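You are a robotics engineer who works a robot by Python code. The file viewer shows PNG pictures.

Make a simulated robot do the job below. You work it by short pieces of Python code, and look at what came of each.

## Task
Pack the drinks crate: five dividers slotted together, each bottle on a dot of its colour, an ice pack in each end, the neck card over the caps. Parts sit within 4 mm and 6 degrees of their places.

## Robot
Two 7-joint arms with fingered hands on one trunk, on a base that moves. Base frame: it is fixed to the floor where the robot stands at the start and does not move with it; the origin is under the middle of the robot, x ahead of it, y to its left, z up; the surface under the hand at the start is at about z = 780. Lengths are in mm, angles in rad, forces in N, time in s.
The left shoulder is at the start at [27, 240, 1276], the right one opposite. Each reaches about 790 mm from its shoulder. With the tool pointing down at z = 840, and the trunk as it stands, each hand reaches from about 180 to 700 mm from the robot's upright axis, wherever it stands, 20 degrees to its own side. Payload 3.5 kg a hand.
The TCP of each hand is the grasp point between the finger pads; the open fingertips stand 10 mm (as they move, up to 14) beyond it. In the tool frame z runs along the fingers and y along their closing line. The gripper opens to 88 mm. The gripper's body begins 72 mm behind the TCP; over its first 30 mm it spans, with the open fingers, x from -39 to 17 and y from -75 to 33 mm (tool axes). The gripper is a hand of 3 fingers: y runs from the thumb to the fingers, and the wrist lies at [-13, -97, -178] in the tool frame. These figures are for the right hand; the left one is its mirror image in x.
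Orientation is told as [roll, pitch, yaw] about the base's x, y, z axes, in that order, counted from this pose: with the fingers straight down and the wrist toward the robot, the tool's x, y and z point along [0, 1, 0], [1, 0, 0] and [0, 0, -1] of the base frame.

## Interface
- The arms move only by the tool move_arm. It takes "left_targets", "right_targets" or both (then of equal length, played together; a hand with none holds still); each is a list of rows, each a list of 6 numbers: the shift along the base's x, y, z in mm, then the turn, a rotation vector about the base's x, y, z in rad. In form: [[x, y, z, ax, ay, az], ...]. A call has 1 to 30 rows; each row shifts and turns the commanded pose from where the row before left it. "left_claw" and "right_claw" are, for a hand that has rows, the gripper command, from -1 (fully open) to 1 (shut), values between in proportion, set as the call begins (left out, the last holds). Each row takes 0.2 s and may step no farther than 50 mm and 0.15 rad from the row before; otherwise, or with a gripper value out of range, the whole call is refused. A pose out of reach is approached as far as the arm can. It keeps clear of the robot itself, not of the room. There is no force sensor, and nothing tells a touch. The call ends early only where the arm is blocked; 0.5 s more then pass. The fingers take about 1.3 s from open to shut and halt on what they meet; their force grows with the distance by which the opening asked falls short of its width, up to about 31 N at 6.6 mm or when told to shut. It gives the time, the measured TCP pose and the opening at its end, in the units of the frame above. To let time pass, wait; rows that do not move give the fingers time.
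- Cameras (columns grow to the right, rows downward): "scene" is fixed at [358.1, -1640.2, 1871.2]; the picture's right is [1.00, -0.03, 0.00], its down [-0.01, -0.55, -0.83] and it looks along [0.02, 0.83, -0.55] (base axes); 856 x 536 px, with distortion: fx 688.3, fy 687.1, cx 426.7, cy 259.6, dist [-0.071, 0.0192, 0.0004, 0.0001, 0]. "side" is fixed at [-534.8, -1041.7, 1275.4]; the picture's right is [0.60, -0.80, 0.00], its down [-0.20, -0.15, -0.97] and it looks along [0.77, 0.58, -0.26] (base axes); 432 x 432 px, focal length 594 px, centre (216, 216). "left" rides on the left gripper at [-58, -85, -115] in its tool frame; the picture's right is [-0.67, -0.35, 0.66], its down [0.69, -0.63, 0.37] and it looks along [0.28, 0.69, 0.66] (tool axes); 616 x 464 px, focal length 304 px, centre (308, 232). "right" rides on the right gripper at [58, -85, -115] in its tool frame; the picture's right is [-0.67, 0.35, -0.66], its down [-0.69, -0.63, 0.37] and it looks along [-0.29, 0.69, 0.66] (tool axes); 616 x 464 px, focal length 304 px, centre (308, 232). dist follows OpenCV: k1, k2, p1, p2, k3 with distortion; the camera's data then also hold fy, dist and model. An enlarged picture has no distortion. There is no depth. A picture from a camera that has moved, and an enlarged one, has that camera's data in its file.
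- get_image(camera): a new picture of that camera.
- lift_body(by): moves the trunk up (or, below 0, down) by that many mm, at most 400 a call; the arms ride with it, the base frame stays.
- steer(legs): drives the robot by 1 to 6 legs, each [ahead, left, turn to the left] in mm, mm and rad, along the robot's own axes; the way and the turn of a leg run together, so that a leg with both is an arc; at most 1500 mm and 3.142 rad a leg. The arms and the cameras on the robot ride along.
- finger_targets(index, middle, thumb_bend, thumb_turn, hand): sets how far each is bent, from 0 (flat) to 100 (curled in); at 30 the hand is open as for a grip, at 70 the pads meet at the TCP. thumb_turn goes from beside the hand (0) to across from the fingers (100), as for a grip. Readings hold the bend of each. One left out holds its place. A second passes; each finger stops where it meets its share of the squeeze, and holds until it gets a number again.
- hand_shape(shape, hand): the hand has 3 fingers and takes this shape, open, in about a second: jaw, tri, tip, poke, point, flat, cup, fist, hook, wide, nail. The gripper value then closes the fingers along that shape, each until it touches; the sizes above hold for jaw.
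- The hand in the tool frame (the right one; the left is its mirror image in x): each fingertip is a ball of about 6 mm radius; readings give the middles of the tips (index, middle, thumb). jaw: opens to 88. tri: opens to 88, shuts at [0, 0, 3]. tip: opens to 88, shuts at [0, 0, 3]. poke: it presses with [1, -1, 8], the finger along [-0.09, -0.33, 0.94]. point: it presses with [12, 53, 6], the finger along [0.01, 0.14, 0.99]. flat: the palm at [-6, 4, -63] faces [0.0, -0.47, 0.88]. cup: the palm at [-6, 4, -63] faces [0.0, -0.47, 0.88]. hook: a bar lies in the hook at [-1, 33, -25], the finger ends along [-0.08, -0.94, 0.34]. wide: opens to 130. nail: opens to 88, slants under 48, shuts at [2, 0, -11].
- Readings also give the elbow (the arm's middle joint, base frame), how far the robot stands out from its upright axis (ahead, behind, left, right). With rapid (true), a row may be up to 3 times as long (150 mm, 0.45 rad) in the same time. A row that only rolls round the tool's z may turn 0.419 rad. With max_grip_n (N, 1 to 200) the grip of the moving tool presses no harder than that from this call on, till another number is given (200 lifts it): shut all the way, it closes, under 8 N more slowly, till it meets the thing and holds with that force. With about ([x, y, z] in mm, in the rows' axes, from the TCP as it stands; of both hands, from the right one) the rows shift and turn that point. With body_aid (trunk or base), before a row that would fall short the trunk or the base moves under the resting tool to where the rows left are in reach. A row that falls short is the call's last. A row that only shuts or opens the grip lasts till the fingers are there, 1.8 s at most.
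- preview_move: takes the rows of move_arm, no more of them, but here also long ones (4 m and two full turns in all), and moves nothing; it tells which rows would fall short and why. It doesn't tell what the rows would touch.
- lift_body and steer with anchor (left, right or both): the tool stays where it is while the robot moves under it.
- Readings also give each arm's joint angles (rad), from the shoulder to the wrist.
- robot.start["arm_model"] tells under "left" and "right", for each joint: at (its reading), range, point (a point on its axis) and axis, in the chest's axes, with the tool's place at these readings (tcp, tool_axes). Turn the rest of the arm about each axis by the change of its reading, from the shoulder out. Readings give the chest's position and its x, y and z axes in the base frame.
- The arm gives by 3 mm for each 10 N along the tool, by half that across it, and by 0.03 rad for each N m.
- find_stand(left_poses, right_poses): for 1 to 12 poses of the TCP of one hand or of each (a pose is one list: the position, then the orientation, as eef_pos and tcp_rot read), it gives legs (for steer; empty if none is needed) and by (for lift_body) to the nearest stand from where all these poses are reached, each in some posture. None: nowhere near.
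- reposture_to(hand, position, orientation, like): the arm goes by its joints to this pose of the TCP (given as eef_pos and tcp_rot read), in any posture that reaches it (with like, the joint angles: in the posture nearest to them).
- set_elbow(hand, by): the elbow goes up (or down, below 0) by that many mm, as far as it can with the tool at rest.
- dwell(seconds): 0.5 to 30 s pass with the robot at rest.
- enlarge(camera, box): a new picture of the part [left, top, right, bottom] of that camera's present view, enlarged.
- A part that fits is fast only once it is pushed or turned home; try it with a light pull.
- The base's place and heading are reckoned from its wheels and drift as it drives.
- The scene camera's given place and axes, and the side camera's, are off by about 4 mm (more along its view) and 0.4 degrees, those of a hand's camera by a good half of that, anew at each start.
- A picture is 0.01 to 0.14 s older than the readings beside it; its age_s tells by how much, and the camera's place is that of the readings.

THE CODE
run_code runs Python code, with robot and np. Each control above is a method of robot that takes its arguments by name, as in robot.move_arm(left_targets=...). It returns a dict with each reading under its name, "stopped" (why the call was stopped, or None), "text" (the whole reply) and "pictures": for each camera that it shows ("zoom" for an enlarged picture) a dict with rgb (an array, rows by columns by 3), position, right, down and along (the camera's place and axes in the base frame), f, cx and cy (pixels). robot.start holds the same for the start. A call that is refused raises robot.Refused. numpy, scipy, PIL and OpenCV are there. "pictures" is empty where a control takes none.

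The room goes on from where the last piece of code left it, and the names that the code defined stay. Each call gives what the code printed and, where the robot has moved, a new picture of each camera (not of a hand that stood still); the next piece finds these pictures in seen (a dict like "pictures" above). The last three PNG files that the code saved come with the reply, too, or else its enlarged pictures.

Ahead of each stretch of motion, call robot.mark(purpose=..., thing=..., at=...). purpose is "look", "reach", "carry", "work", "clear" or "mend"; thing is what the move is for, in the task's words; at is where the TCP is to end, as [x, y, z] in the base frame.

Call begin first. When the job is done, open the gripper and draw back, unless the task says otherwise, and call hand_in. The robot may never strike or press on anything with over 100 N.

Request:
begin()

```text
The code runs in /workdir/runs/start0.
time: 0.0
left_eef_pos: [398.4, 69.9, 1030.0]
left_tcp_rot: [0.002, 0.003, 0.001]
left_opening: 87.5
left_shape: jaw
left_bend: [30.0, 30.0, 30.0, 97.0]
left_fingertips: [[-5.0, 49.0, 2.6], [9.0, 50.5, 2.8], [0.3, -50.7, 0.8]]
left_joint angles: [0.375, -0.051, -0.438, 2.183, 0.742, -2.496, 1.403]
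left_elbow: [144.5, 203.6, 1000.2]
right_eef_pos: [413.9, -379.1, 1029.2]
right_tcp_rot: [0.001, 0.0, 0.001]
right_opening: 87.7
right_shape: jaw
right_bend: [30.0, 30.0, 30.0, 97.0]
right_fingertips: [[4.6, 48.8, 1.9], [-8.7, 49.8, 2.9], [-0.2, -50.5, 0.3]]
right_joint angles: [0.082, 1.025, 0.047, 2.124, 1.318, -1.614, 0.958]
right_elbow: [62.4, -496.9, 1120.4]
trunk travel left (down, up): [-350.0, 105.0]
robot x, y, heading: [0.5, -1.1, 0.0]
stands out: [477.0, 230.0, 300.0, 576.0]
chest position: [-19.5, -1.2, 1275.0]
chest axes: [[0.9995, 0.0, -0.032], [0.0, 1.0, 0.0014], [0.032, -0.0014, 0.9995]]
at 0 s; pictures: scene, right, left, side
```

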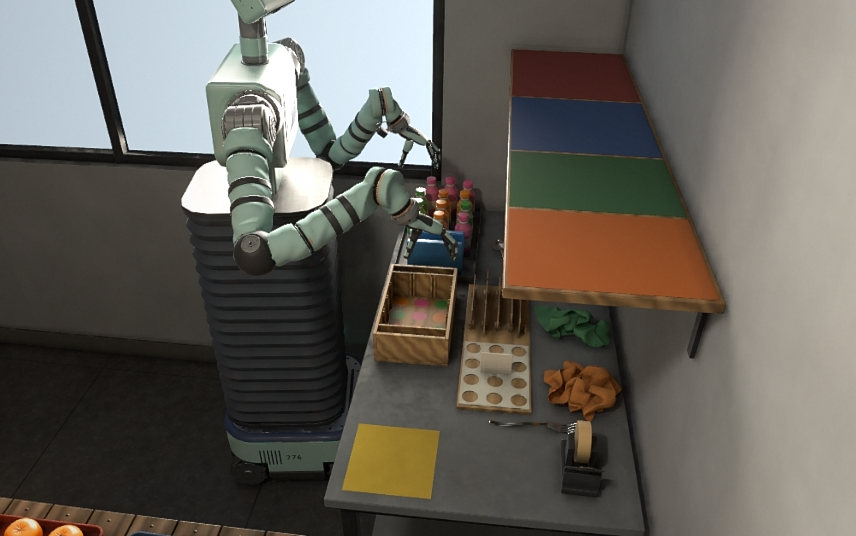

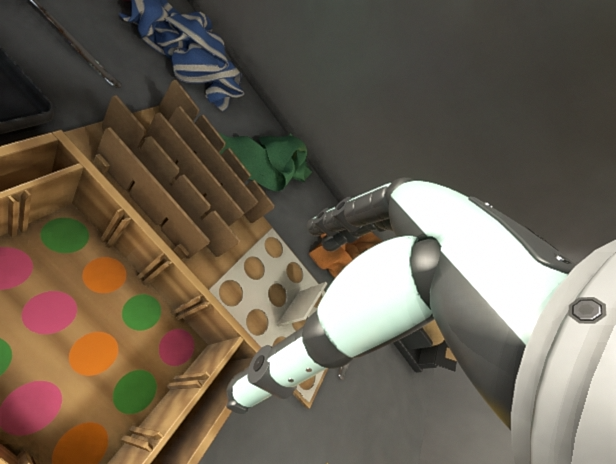

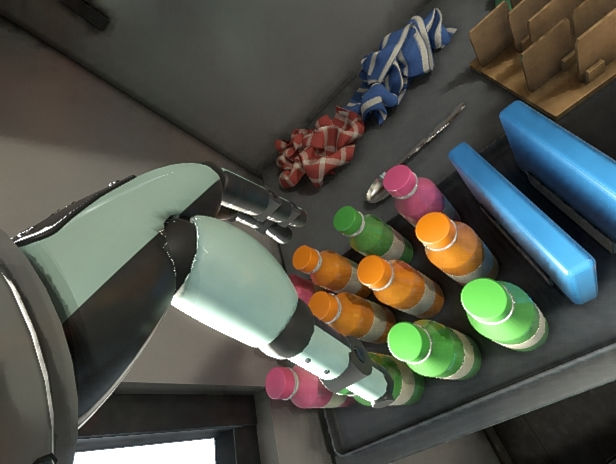

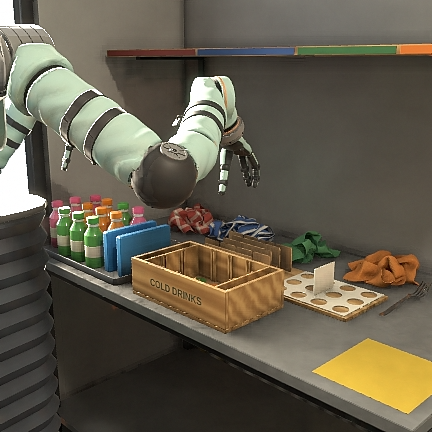

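```python
import json
print(robot.start.keys())
print(robot.start['arm_model'])
for k,v in robot.start['pictures'].items():
    print(k,{a:b for a,b in v.items() if a!='rgb'})
r=robot.enlarge(camera='scene',box=[360,250,560,420])
print({a:b for a,b in r['pictures']['zoom'].items() if a!='rgb'})
Z={}
Z['s1']=r['pictures']['zoom']
Z['s2']=robot.enlarge(camera='scene',box=[390,160,500,290])['pictures']['zoom']
Z['d1']=robot.enlarge(camera='side',box=[190,210,400,340])['pictures']['zoom']
```

```text
dict_keys(['stopped', 'text', 'time', 'left_eef_pos', 'left_tcp_rot', 'left_opening', 'left_shape', 'left_bend', 'left_fingertips', 'left_joint angles', 'left_elbow', 'right_eef_pos', 'right_tcp_rot', 'right_opening', 'right_shape', 'right_bend', 'right_fingertips', 'right_joint angles', 'right_elbow', 'trunk travel left (down, up)', 'robot x, y, heading', 'stands out', 'chest position', 'chest axes', 'pictures', 'arm_model'])
{'left': {'at': [0.37542, -0.05027, -0.43738, 2.18288, 0.74246, -2.49565, 1.40377], 'range': [[-1.15192, 2.96706], [-0.40143, 2.56563], [-2.56563, 2.56563], [0.03491, 2.51327], [-2.86234, 2.86234], [-2.86234, 2.86234], [-3.00197, 3.00197]], 'point': [[38.3, 174.8, 0.9], [45.6, 241.8, 2.1], [76.8, 235.4, -82.4], [172.5, 205.5, -270.1], [234.6, 160.2, -212.7], [321.6, 85.7, -55.6], [356.1, 85.6, -98.4]], 'axis': [[0.0003, -0.9558, -0.2942], [0.9299, -0.1079, 0.3517], [-0.3457, 0.0709, 0.9357], [-0.5079, -0.8526, -0.1231], [-0.4471, 0.383, -0.8083], [-0.9787, -0.1442, -0.1458], [-0.6273, 0.0014, 0.7788]], 'slides': [False, False, False, False, False, False, False], 'tcp': [424.1, 72.7, -230.2], 'tool_axes': [[0.0, 1.0, -0.0018], [0.9995, 0.0, 0.0322], [0.0322, -0.0018, -0.9995]]}, 'right': {'at': [0.08133, 1.02398, 0.048, 2.12407, 1.3172, -1.61356, 0.95749],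 'range': [[-1.15192, 2.96706], [-0.40143, 2.56563], [-2.56563, 2.56563], [0.03491, 2.51327], [-2.86234, 2.86234], [-2.86234, 2.86234], [-3.00197, 3.00197]], 'point': [[38.3, -171.2, 1.4], [39.9, -238.6, 1.6], [45.5, -315.7, -45.1], [87.1, -495.8, -150.5], [178.0, -475.8, -127.2], [335.9, -388.7, -54.7], [370.4, -388.8, -97.5]], 'axis': [[-0.0004, -0.9549, 0.2969], [-0.9966, -0.0241, -0.0789], [0.0615, -0.8541, -0.5164], [-0.1026, -0.52, 0.848], [0.8124, 0.448, 0.3731], [0.8652, -0.4984, 0.0552], [0.627, -0.0014, -0.779]], 'slides': [False, False, False, False, False, False, False], 'tcp': [438.4, -376.4, -229.4], 'tool_axes': [[0.0002, 1.0, -0.0017], [0.9995, -0.0001, 0.0319], [0.0319, -0.0017, -0.9995]]}}
scene {'position': array([  358.1, -1640.2,  1871.2]), 'right': array([ 0.9996, -0.0273,  0.    ]), 'down': array([-0.015 , -0.5503, -0.8348]), 'along': array([ 0.0228,  0.8345, -0.5505]), 'f': 688.3, 'cx': 426.7, 'cy': 259.6, 'fy': 687.1, 'dist': array([-0.071 ,  0.0192,  0.0004,  0.0001,  0.    ]), 'model': 'radial', 'age_s': 0.093}
right {'position': array([ 326.8, -320.8, 1145.3]), 'right': array([ 0.3491, -0.67  ,  0.6551]), 'down': array([-0.6299, -0.6854, -0.3654]), 'along': array([ 0.6939, -0.285 , -0.6613]), 'f': 303.8, 'cx': 308.0, 'cy': 232.0, 'age_s': 0.111}
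left {'position': array([ 314.4,   10.5, 1144.1]), 'right': array([-0.3499, -0.6698, -0.6549]), 'down': array([-0.63  ,  0.6856, -0.3647]), 'along': array([ 0.6933,  0.285 , -0.6619]), 'f': 303.8, 'cx': 308.0, 'cy': 232.0, 'age_s': 0.102}
side {'position': array([ -534.8, -1041.7,  1275.4]), 'right': array([ 0.6032, -0.7976,  0.    ]), 'down': array([-0.2043, -0.1545, -0.9666]), 'along': array([ 0.771 ,  0.5831, -0.2561]), 'f': 593.5, 'cx': 216.0, 'cy': 216.0, 'age_s': 0.121}
{'position': array([  358.1, -1640.2,  1871.2]), 'right': array([ 0.9996, -0.0273,  0.    ]), 'down': array([-0.015 , -0.5503, -0.8348]), 'along': array([ 0.0228,  0.8345, -0.5505]), 'f': 2155.9, 'cx': 322.7, 'cy': 30.2, 'age_s': 0.093}
at 0 s; pictures: 002_zoom.png, 003_zoom.png, 004_zoom.png
```

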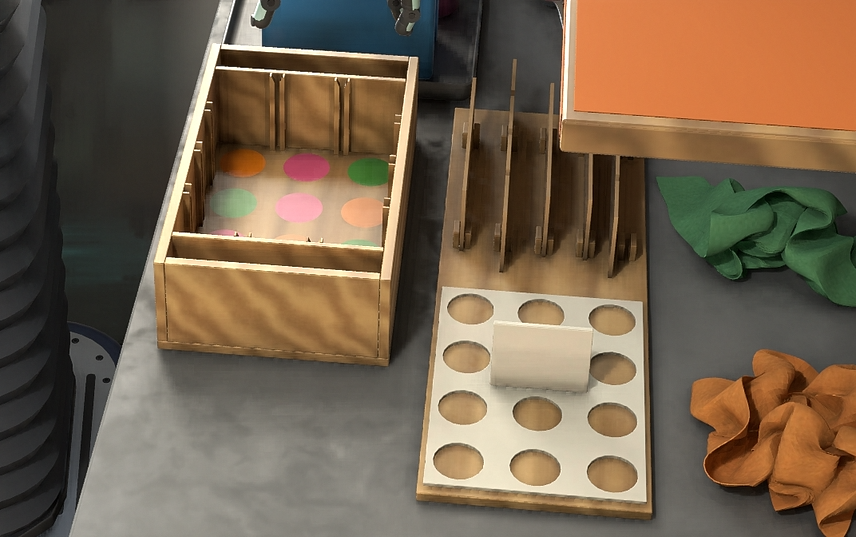

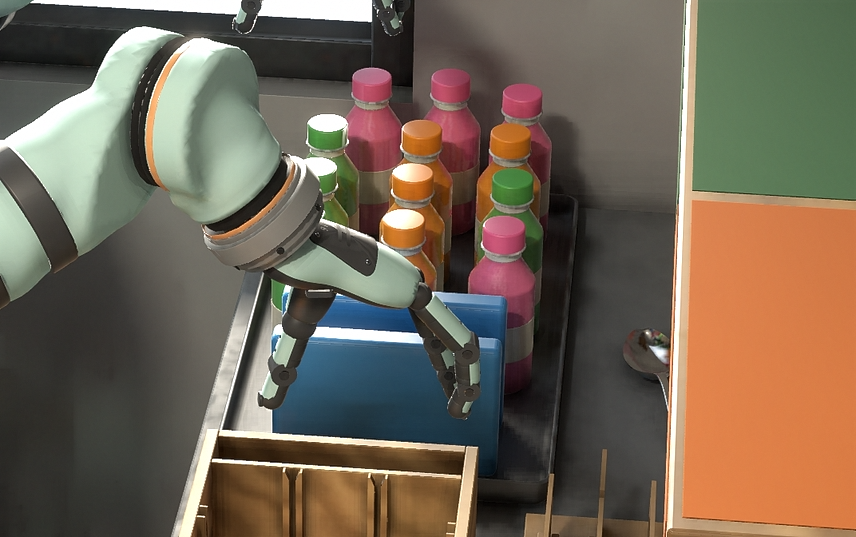

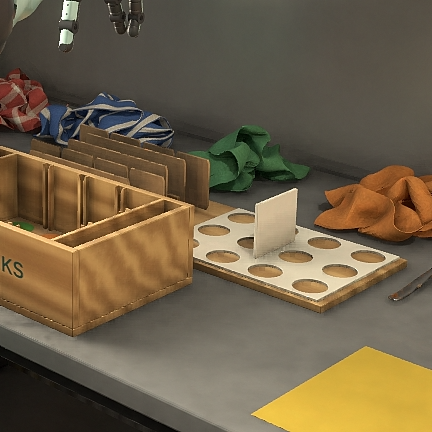

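```python
from PIL import Image
def zoom(cam,box,name=None):
    p=robot.enlarge(camera=cam,box=box)['pictures']['zoom']
    if name: Z[name]=p
    return p
zoom('right',[70,60,290,280],'r1')
zoom('right',[0,110,280,460],'r2')
zoom('side',[200,215,310,290],'d2')
print(Z['r1']['rgb'].shape,Z['r2']['rgb'].shape,Z['d2']['rgb'].shape)
```

```text
(464, 616, 3) (464, 616, 3) (432, 432, 3)
at 0 s; pictures: 005_zoom.png, 006_zoom.png, 007_zoom.png
```

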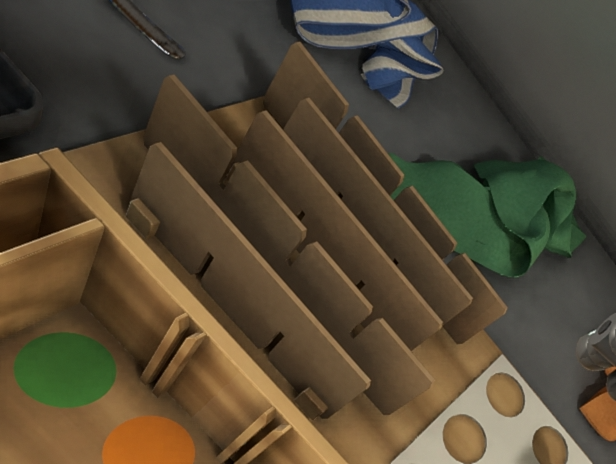

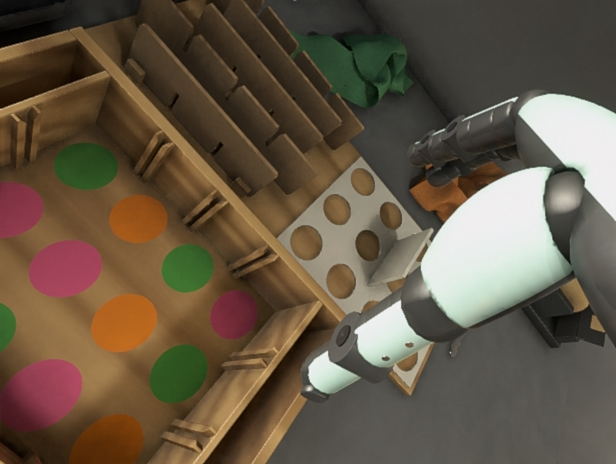

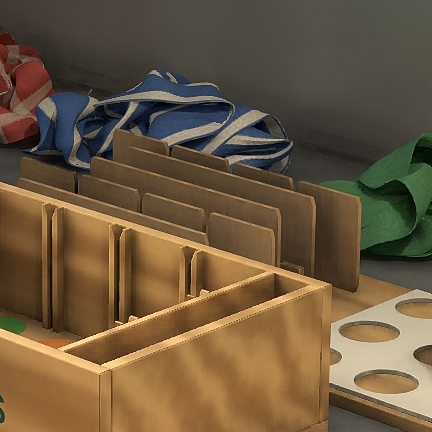

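```python
import cv2, pickle, os
from scipy.spatial.transform import Rotation as Rot
from scipy.optimize import least_squares
np.set_printoptions(precision=2,suppress=True,linewidth=150)
def camR(p):
    R=np.array([p['right'],p['down'],p['along']],float)
    U,_,Vt=np.linalg.svd(R); return U@Vt
def proj(p,X):
    X=np.asarray(X,float); sh=X.shape[:-1]; X=X.reshape(-1,3)
    c=(X-p['position'])@camR(p).T
    x=c[:,0]/c[:,2]; y=c[:,1]/c[:,2]
    if 'dist' in p and p.get('dist') is not None:
        k1,k2,p1,p2,k3=p['dist']; r2=x*x+y*y
        g=1+k1*r2+k2*r2**2+k3*r2**3
        x,y=x*g+2*p1*x*y+p2*(r2+2*x*x), y*g+p1*(r2+2*y*y)+2*p2*x*y
    return np.stack([p['f']*x+p['cx'],p.get('fy',p['f'])*y+p['cy']],-1).reshape(sh+(2,))
def ray(p,uv):
    uv=np.asarray(uv,float)
    x=(uv[0]-p['cx'])/p['f']; y=(uv[1]-p['cy'])/p.get('fy',p['f'])
    if 'dist' in p and p.get('dist') is not None:
        x,y=cv2.undistortPoints(np.array([[[x,y]]]),np.eye(3),np.array(p['dist']))[0,0]
    d=camR(p).T@np.array([x,y,1.]); return d/np.linalg.norm(d)
def bp(p,uv,z,ax=2):
    d=ray(p,uv); t=(z-p['position'][ax])/d[ax]; return p['position']+t*d
def tri(obs):
    A=np.zeros((3,3)); b=np.zeros(3)
    for p,uv in obs:
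        d=ray(p,uv); M=np.eye(3)-np.outer(d,d); A+=M; b+=M@p['position']
    X=np.linalg.solve(A,b)
    return X,[np.linalg.norm(np.cross(X-p['position'],ray(p,uv))) for p,uv in obs]
def ortho(p,z,x0,x1,y0,y1,s=3,grid=20):
    # picture: up = +x, left = +y
    xs=np.arange(x1,x0,-1/s); ys=np.arange(y1,y0,-1/s)
    X=np.stack(list(np.meshgrid(xs,ys,indexing='ij'))+[np.full((len(xs),len(ys)),z)],-1)
    uv=proj(p,X).astype(np.float32)
    im=cv2.remap(np.ascontiguousarray(p['rgb']),uv[...,0],uv[...,1],cv2.INTER_CUBIC)
    if grid:
        for x in np.arange(np.ceil(x0/grid)*grid,x1,grid):
            r=int(round((x1-x)*s)); cv2.line(im,(0,r),(8,r),(255,255,0),1); cv2.putText(im,'%d'%x,(10,r+4),0,0.35,(255,255,0),1)
        for y in np.arange(np.ceil(y0/grid)*grid,y1,grid):
            c=int(round((y1-y)*s)); cv2.line(im,(c,0),(c,8),(255,255,0),1); cv2.putText(im,'%d'%y,(c-14,20),0,0.35,(255,255,0),1)
    return im
def save(im,name): Image.fromarray(im).save(name)
S0=robot.start['pictures']
# triangulate crate corners
print(tri([(Z['s1'],(154,261)),(Z['d1'],(75,249))]))
print(tri([(Z['s1'],(391,280)),(Z['d1'],(194,205))]))
print(tri([(Z['s1'],(157,348)),(Z['d1'],(75,336))]))
print(tri([(Z['s1'],(418,57)),(Z['r1'],(57,149))]))
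save(ortho(S0['right'],786,230,650,-620,-150,s=2),'a.png')
save(ortho(S0['left'],900,230,650,-250,250,s=2),'b.png')
```

```text
(array([ 271.01, -449.29,  879.02]), [np.float64(9.565627965705376), np.float64(9.565627965705325)])
(array([ 439.18, -469.81,  875.16]), [np.float64(9.269611246507486), np.float64(9.269611246507429)])
(array([ 269.36, -450.68,  797.37]), [np.float64(9.916248890794769), np.float64(9.916248890794865)])
(array([ 472.66, -206.36,  896.6 ]), [np.float64(1.8560020989657295), np.float64(1.856002098965787)])
at 0 s; pictures: a.png, b.png
```

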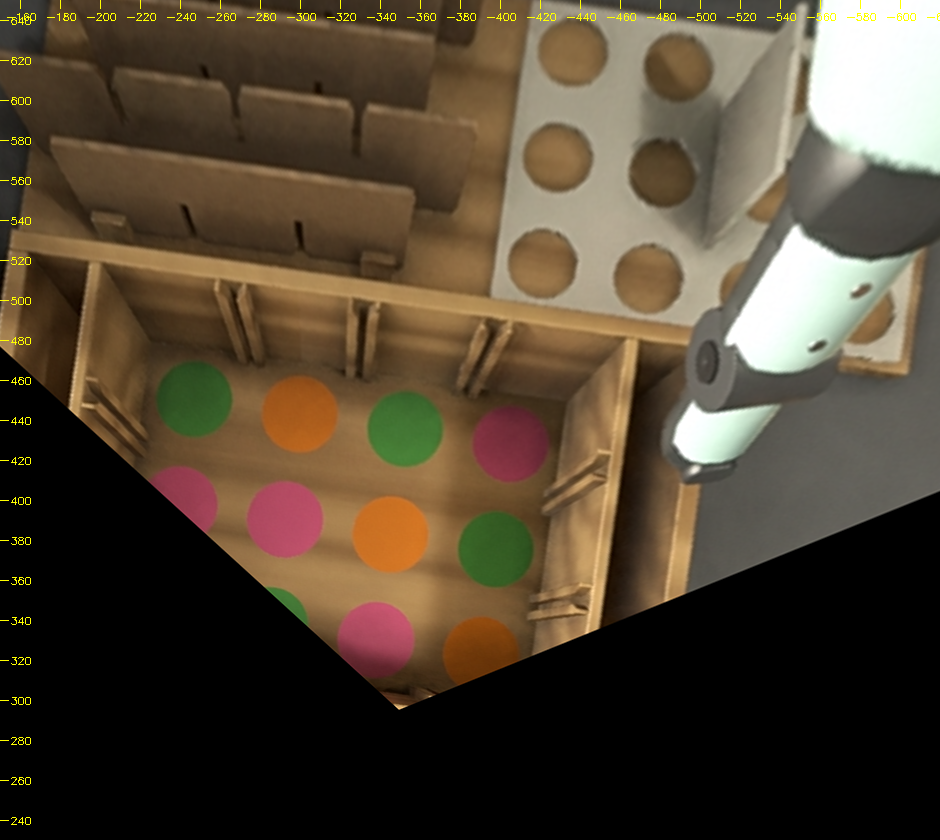

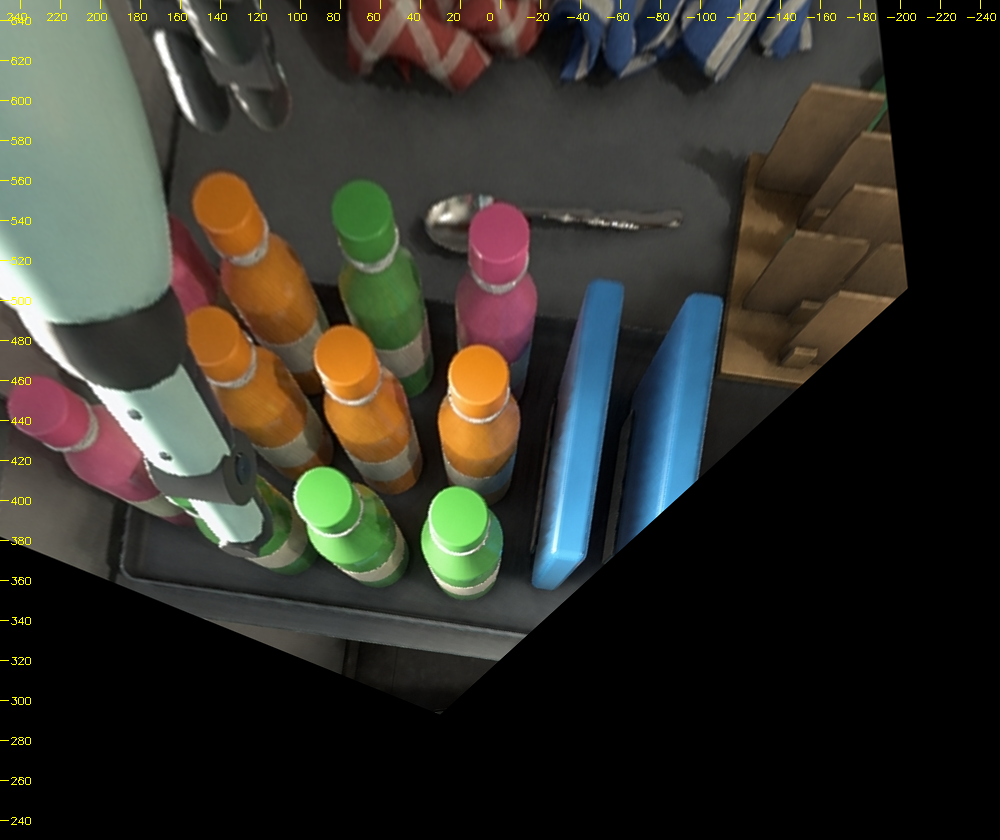

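```python
import time
SIZE={'scene':(856,536),'side':(432,432),'left':(616,464),'right':(616,464)}
def mosaic(cam,box=None,k=4):
    W,H=SIZE[cam]
    if box is None: box=[0,0,W,H]
    tw,th=W/k,H/k
    nx=int(np.ceil((box[2]-box[0])/(tw-4)-1e-6)); ny=int(np.ceil((box[3]-box[1])/(th-4)-1e-6))
    tiles=[]
    for l in np.linspace(box[0],max(box[0],box[2]-tw),nx):
        for t in np.linspace(box[1],max(box[1],box[3]-th),ny):
            l_=int(min(l,W-tw)); t_=int(min(t,H-th))
            tiles.append(robot.enlarge(camera=cam,box=[l_,t_,int(l_+tw),int(t_+th)])['pictures']['zoom'])
    f=tiles[0]['f']
    x0=min(-t['cx']/t['f'] for t in tiles)*f; x1=max((W-t['cx'])/t['f'] for t in tiles)*f
    y0=min(-t['cy']/t['f'] for t in tiles)*f; y1=max((H-t['cy'])/t['f'] for t in tiles)*f
    w,h=int(x1-x0),int(y1-y0)
    out=np.zeros((h,w,3),np.float32); wt=np.zeros((h,w),np.float32)
    yy,xx=np.mgrid[:H,:W]; ww=np.minimum(np.minimum(xx+1,W-xx),np.minimum(yy+1,H-yy)).astype(np.float32).clip(0,20)
    for t in tiles:
        s=f/t['f']; M=np.array([[s,0,-x0-s*t['cx']],[0,s,-y0-s*t['cy']]])
        a=cv2.warpAffine(ww,M,(w,h)); out+=cv2.warpAffine(t['rgb'].astype(np.float32),M,(w,h),borderMode=cv2.BORDER_REPLICATE)*a[...,None]; wt+=a
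    p={a:b for a,b in tiles[0].items()}; p['rgb']=(out/np.maximum(wt,1e-6)[...,None]).clip(0,255).astype(np.uint8); p['cx']=-x0; p['cy']=-y0; p['cam']=cam
    return p
t0=time.time()
M={}
M['R0']=mosaic('right',[0,0,460,464],4); print(time.time()-t0)
M['L0']=mosaic('left',[160,0,616,464],4); print(time.time()-t0)
M['S0']=mosaic('scene',[340,130,620,440],6); print(time.time()-t0)
M['D0']=mosaic('side',[30,130,400,340],5); print(time.time()-t0)
for k,v in M.items(): print(k,v['rgb'].shape,v['f'],v['cx'],v['cy'])
save(M['R0']['rgb'],'a.png'); save(M['S0']['rgb'],'b.png'); save(M['D0']['rgb'],'c.png')
```

```text
19.063352584838867
37.576093673706055
56.25854253768921
66.76256799697876
R0 (1856, 1840, 3) 1215.1 1232.0 928.0
L0 (1856, 1824, 3) 1215.1 592.0 928.0
S0 (1868, 1689, 3) 4118.1 524.596806148591 783.2697406340059
D0 (1049, 1853, 3) 2981.1 934.3 431.99999999999994
at 0 s; pictures: a.png, b.png, c.png
```

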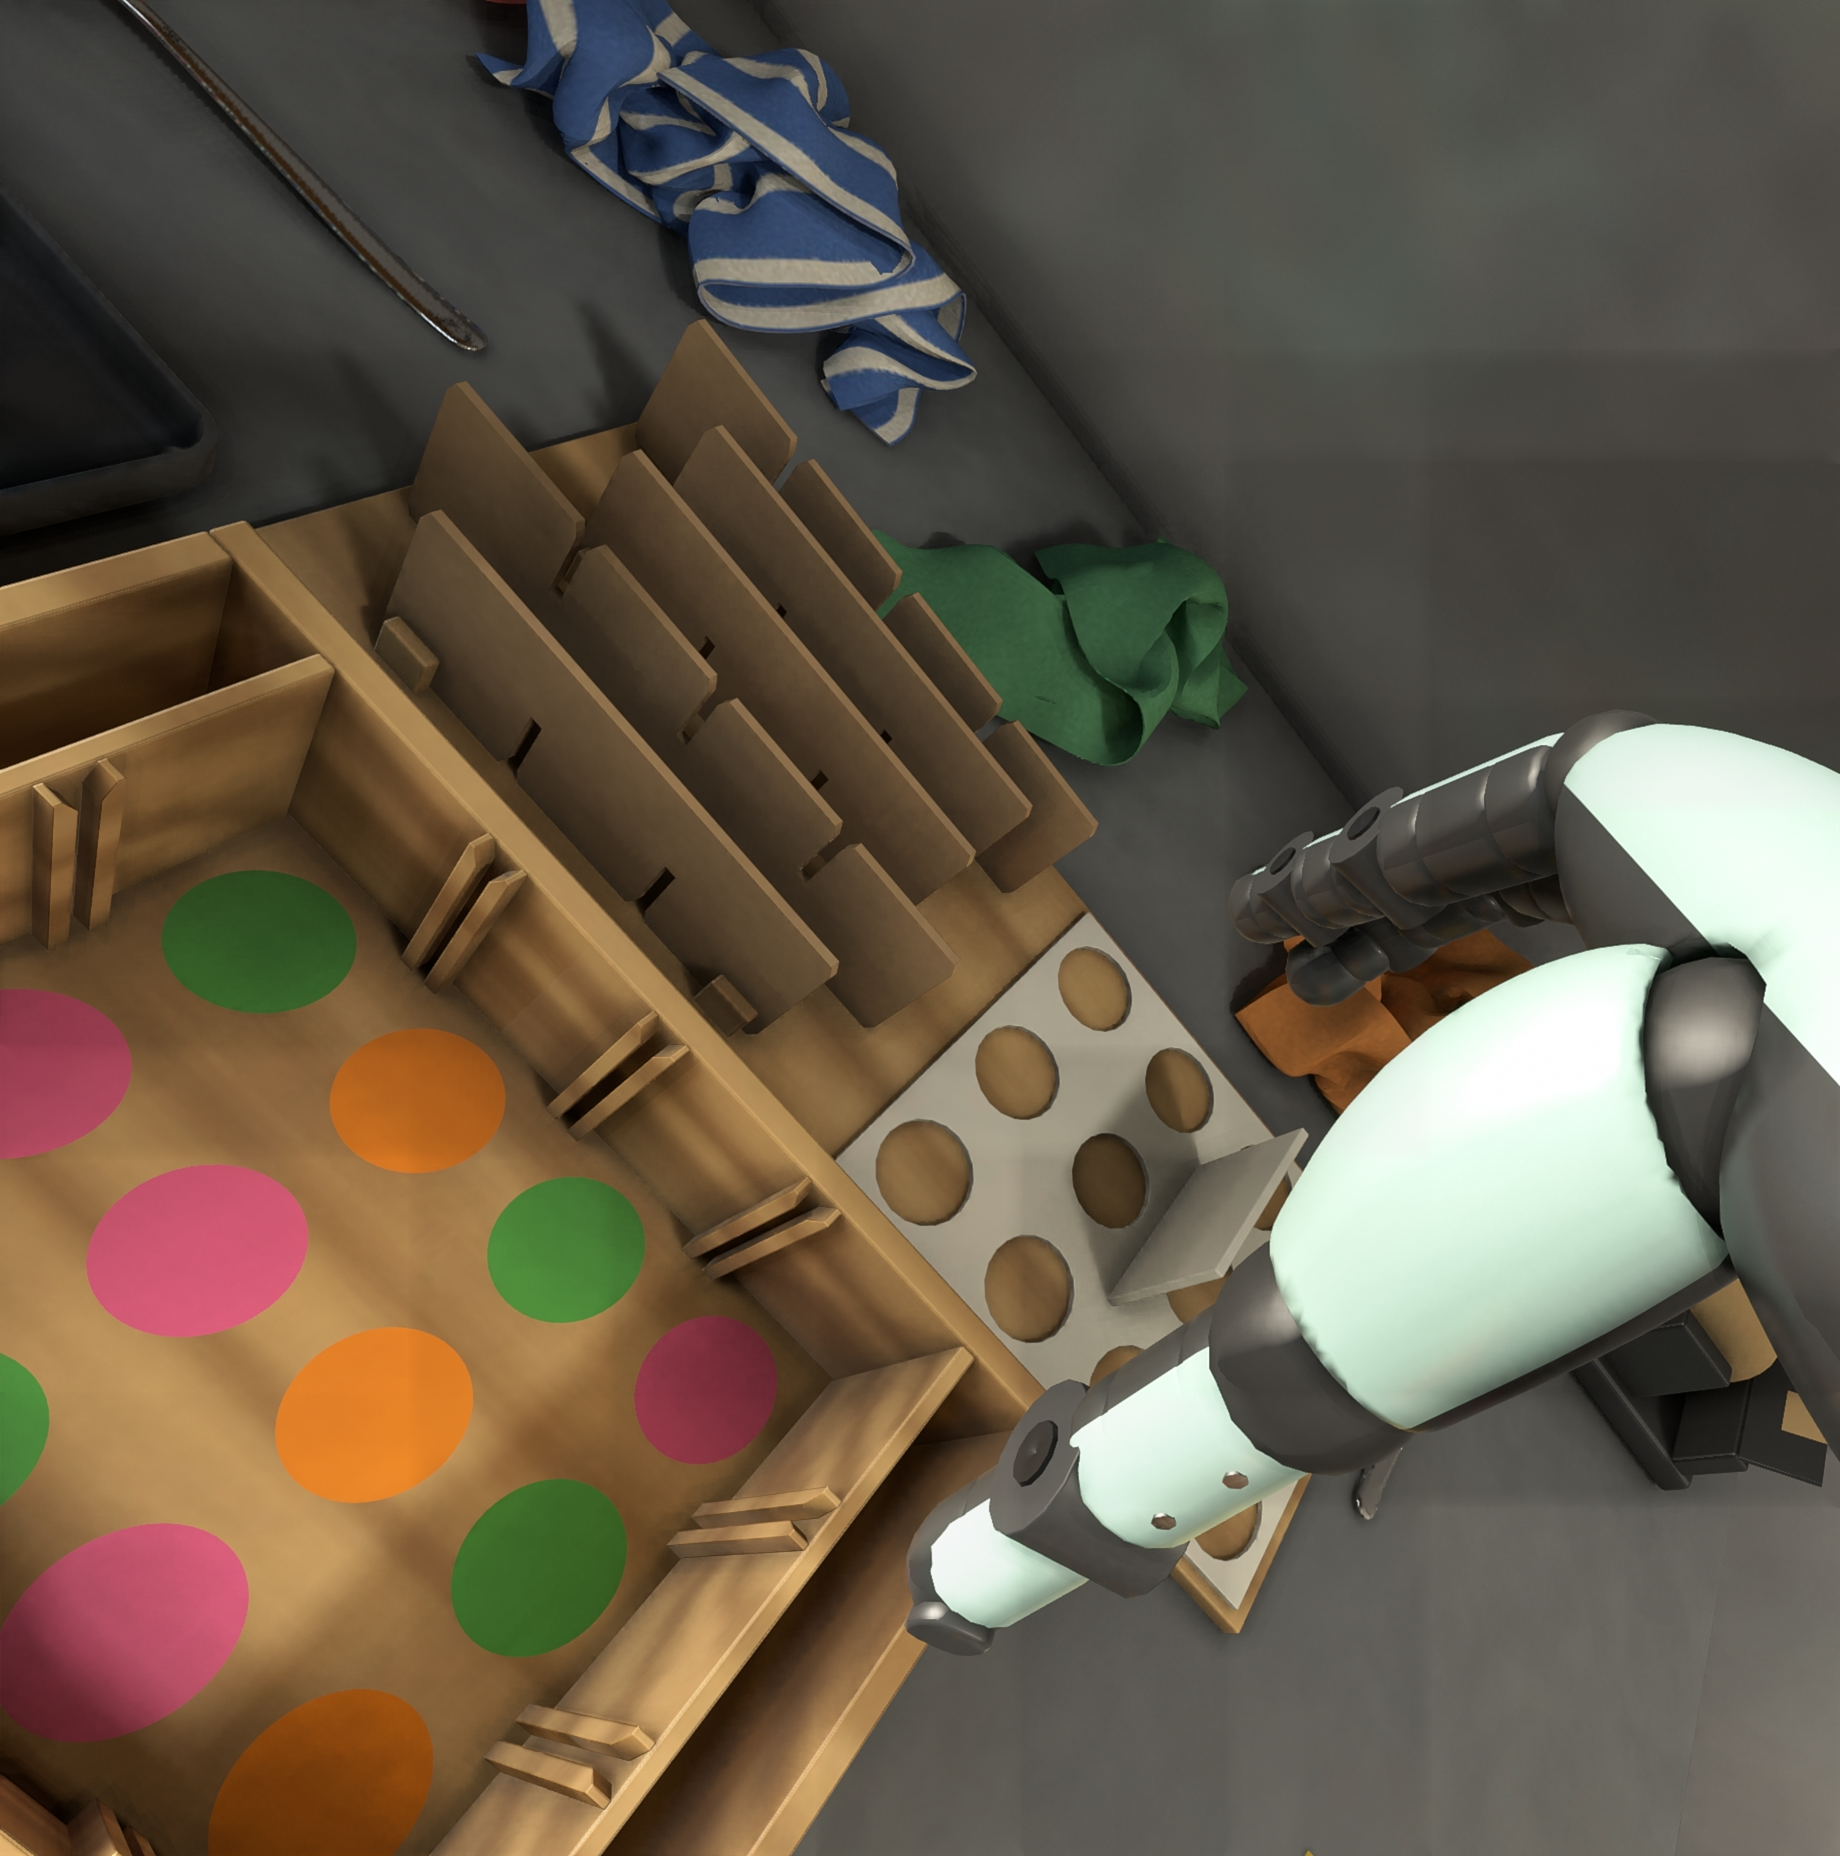

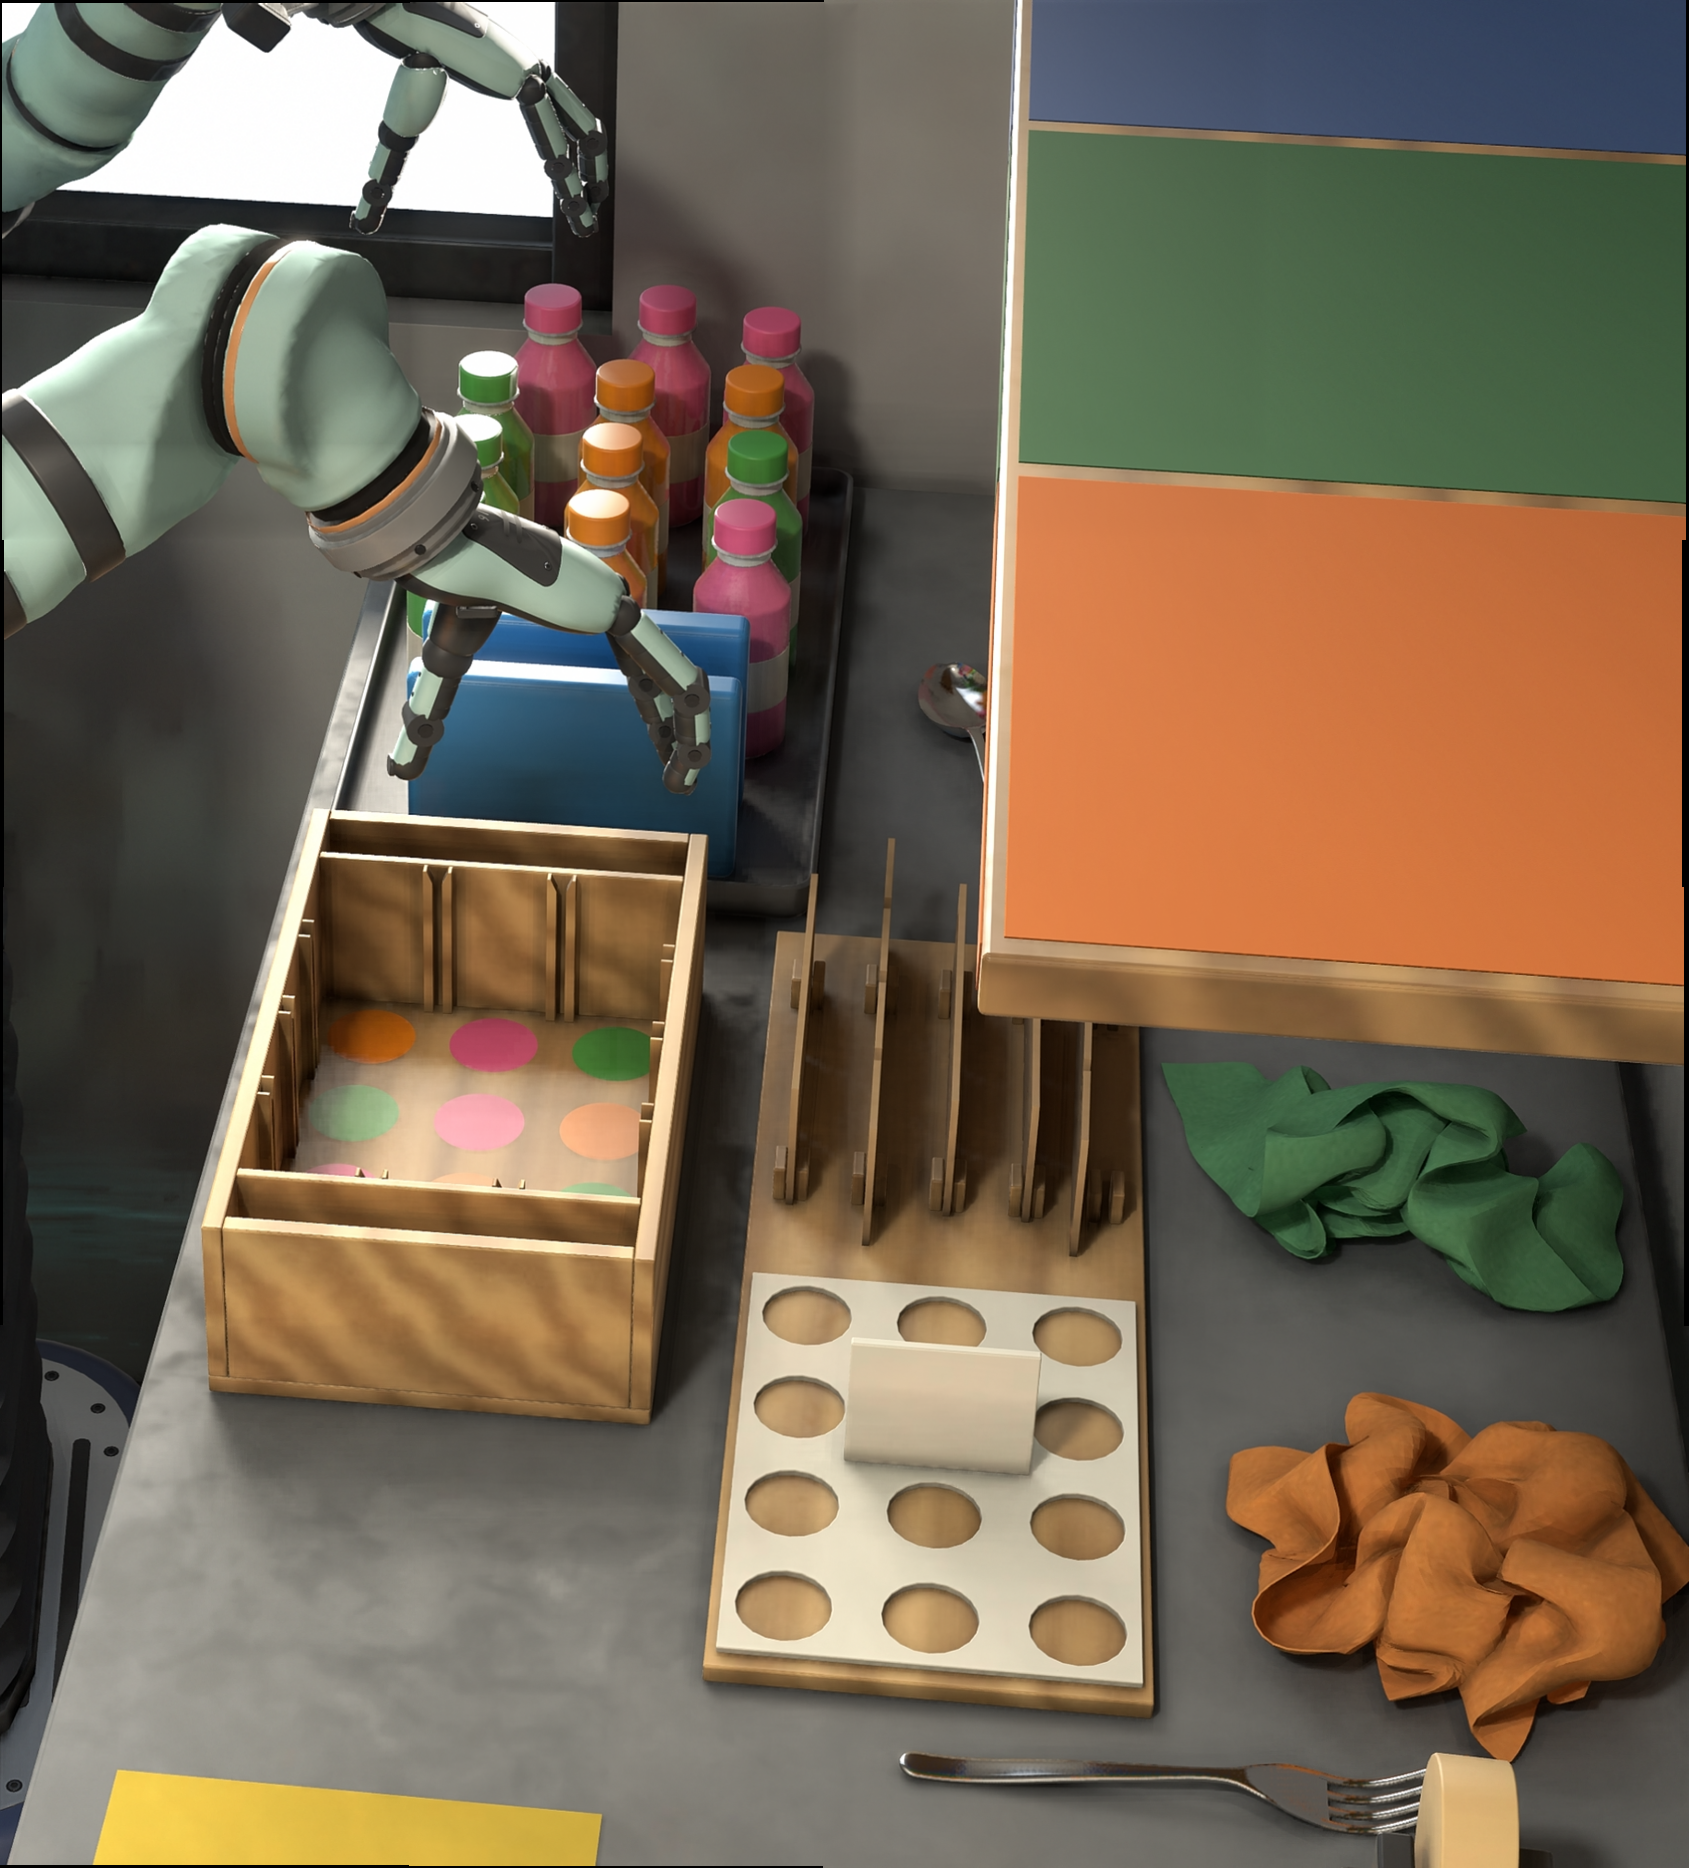

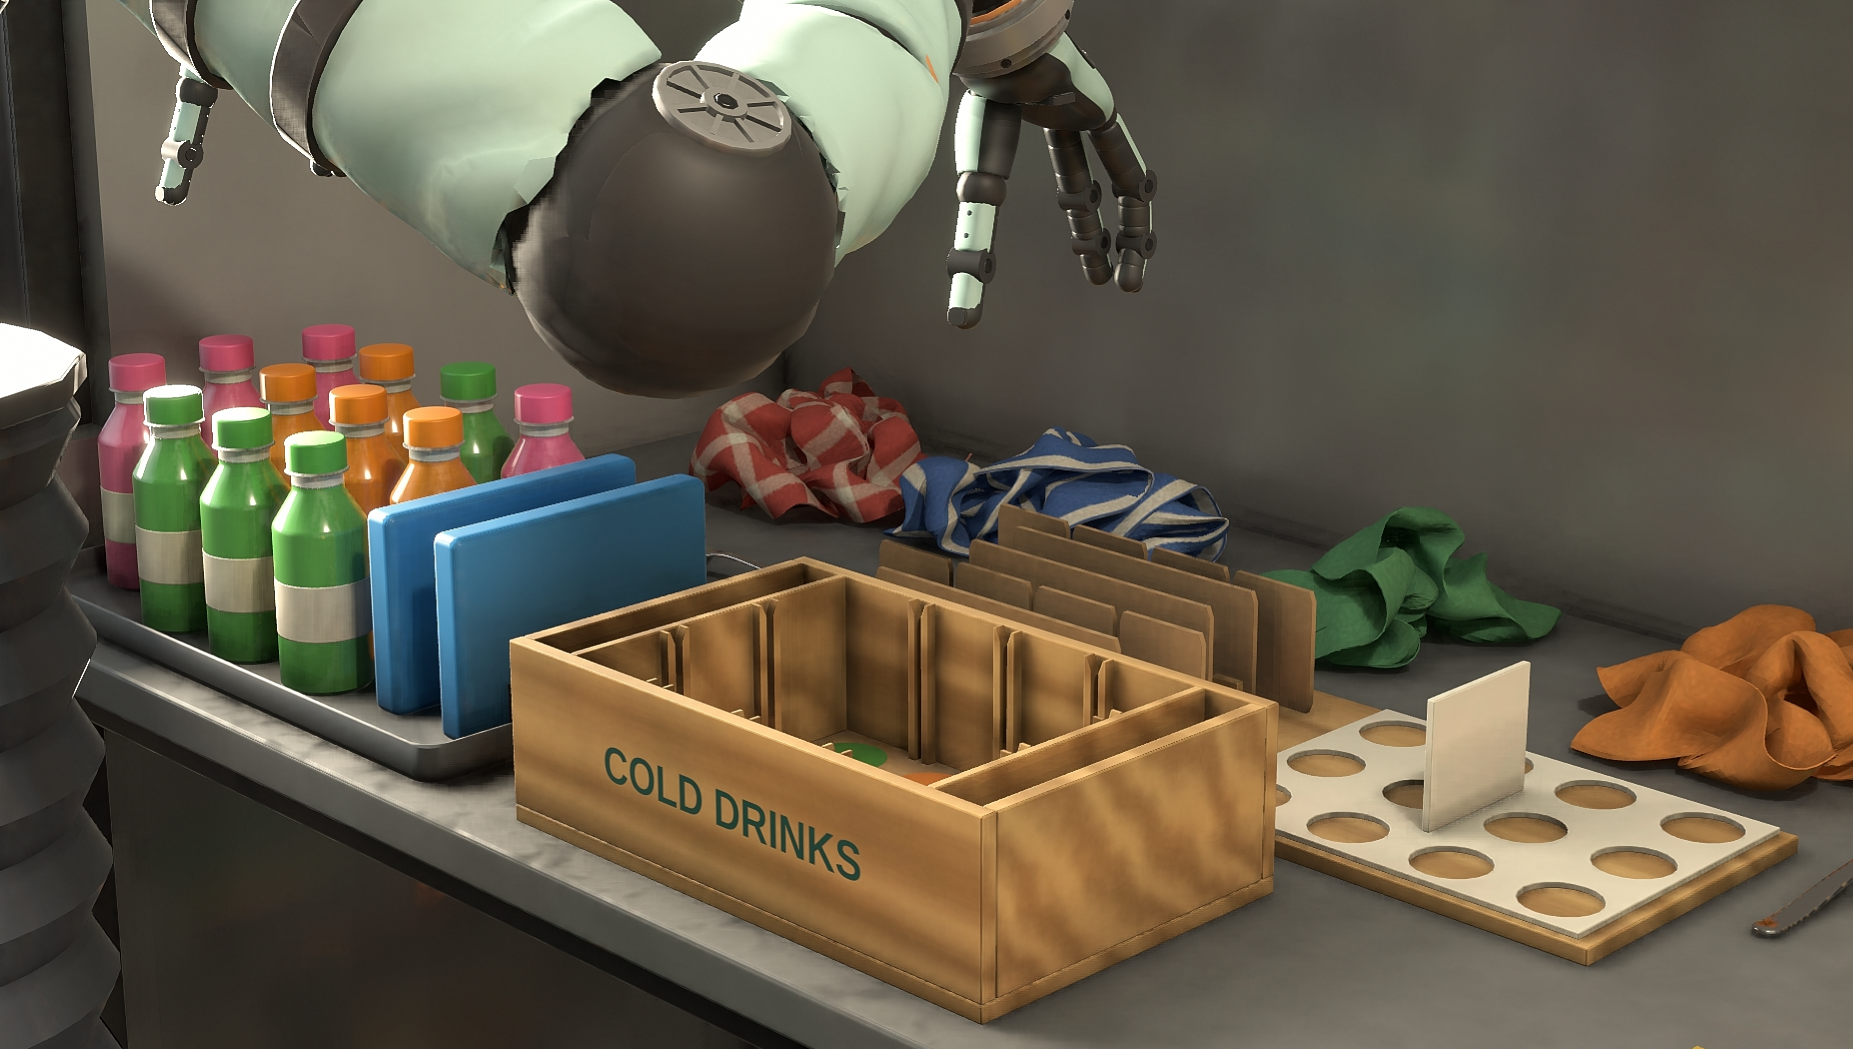

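```python
save(M['L0']['rgb'],'a.png')
```

```text
at 0 s; pictures: a.png
```

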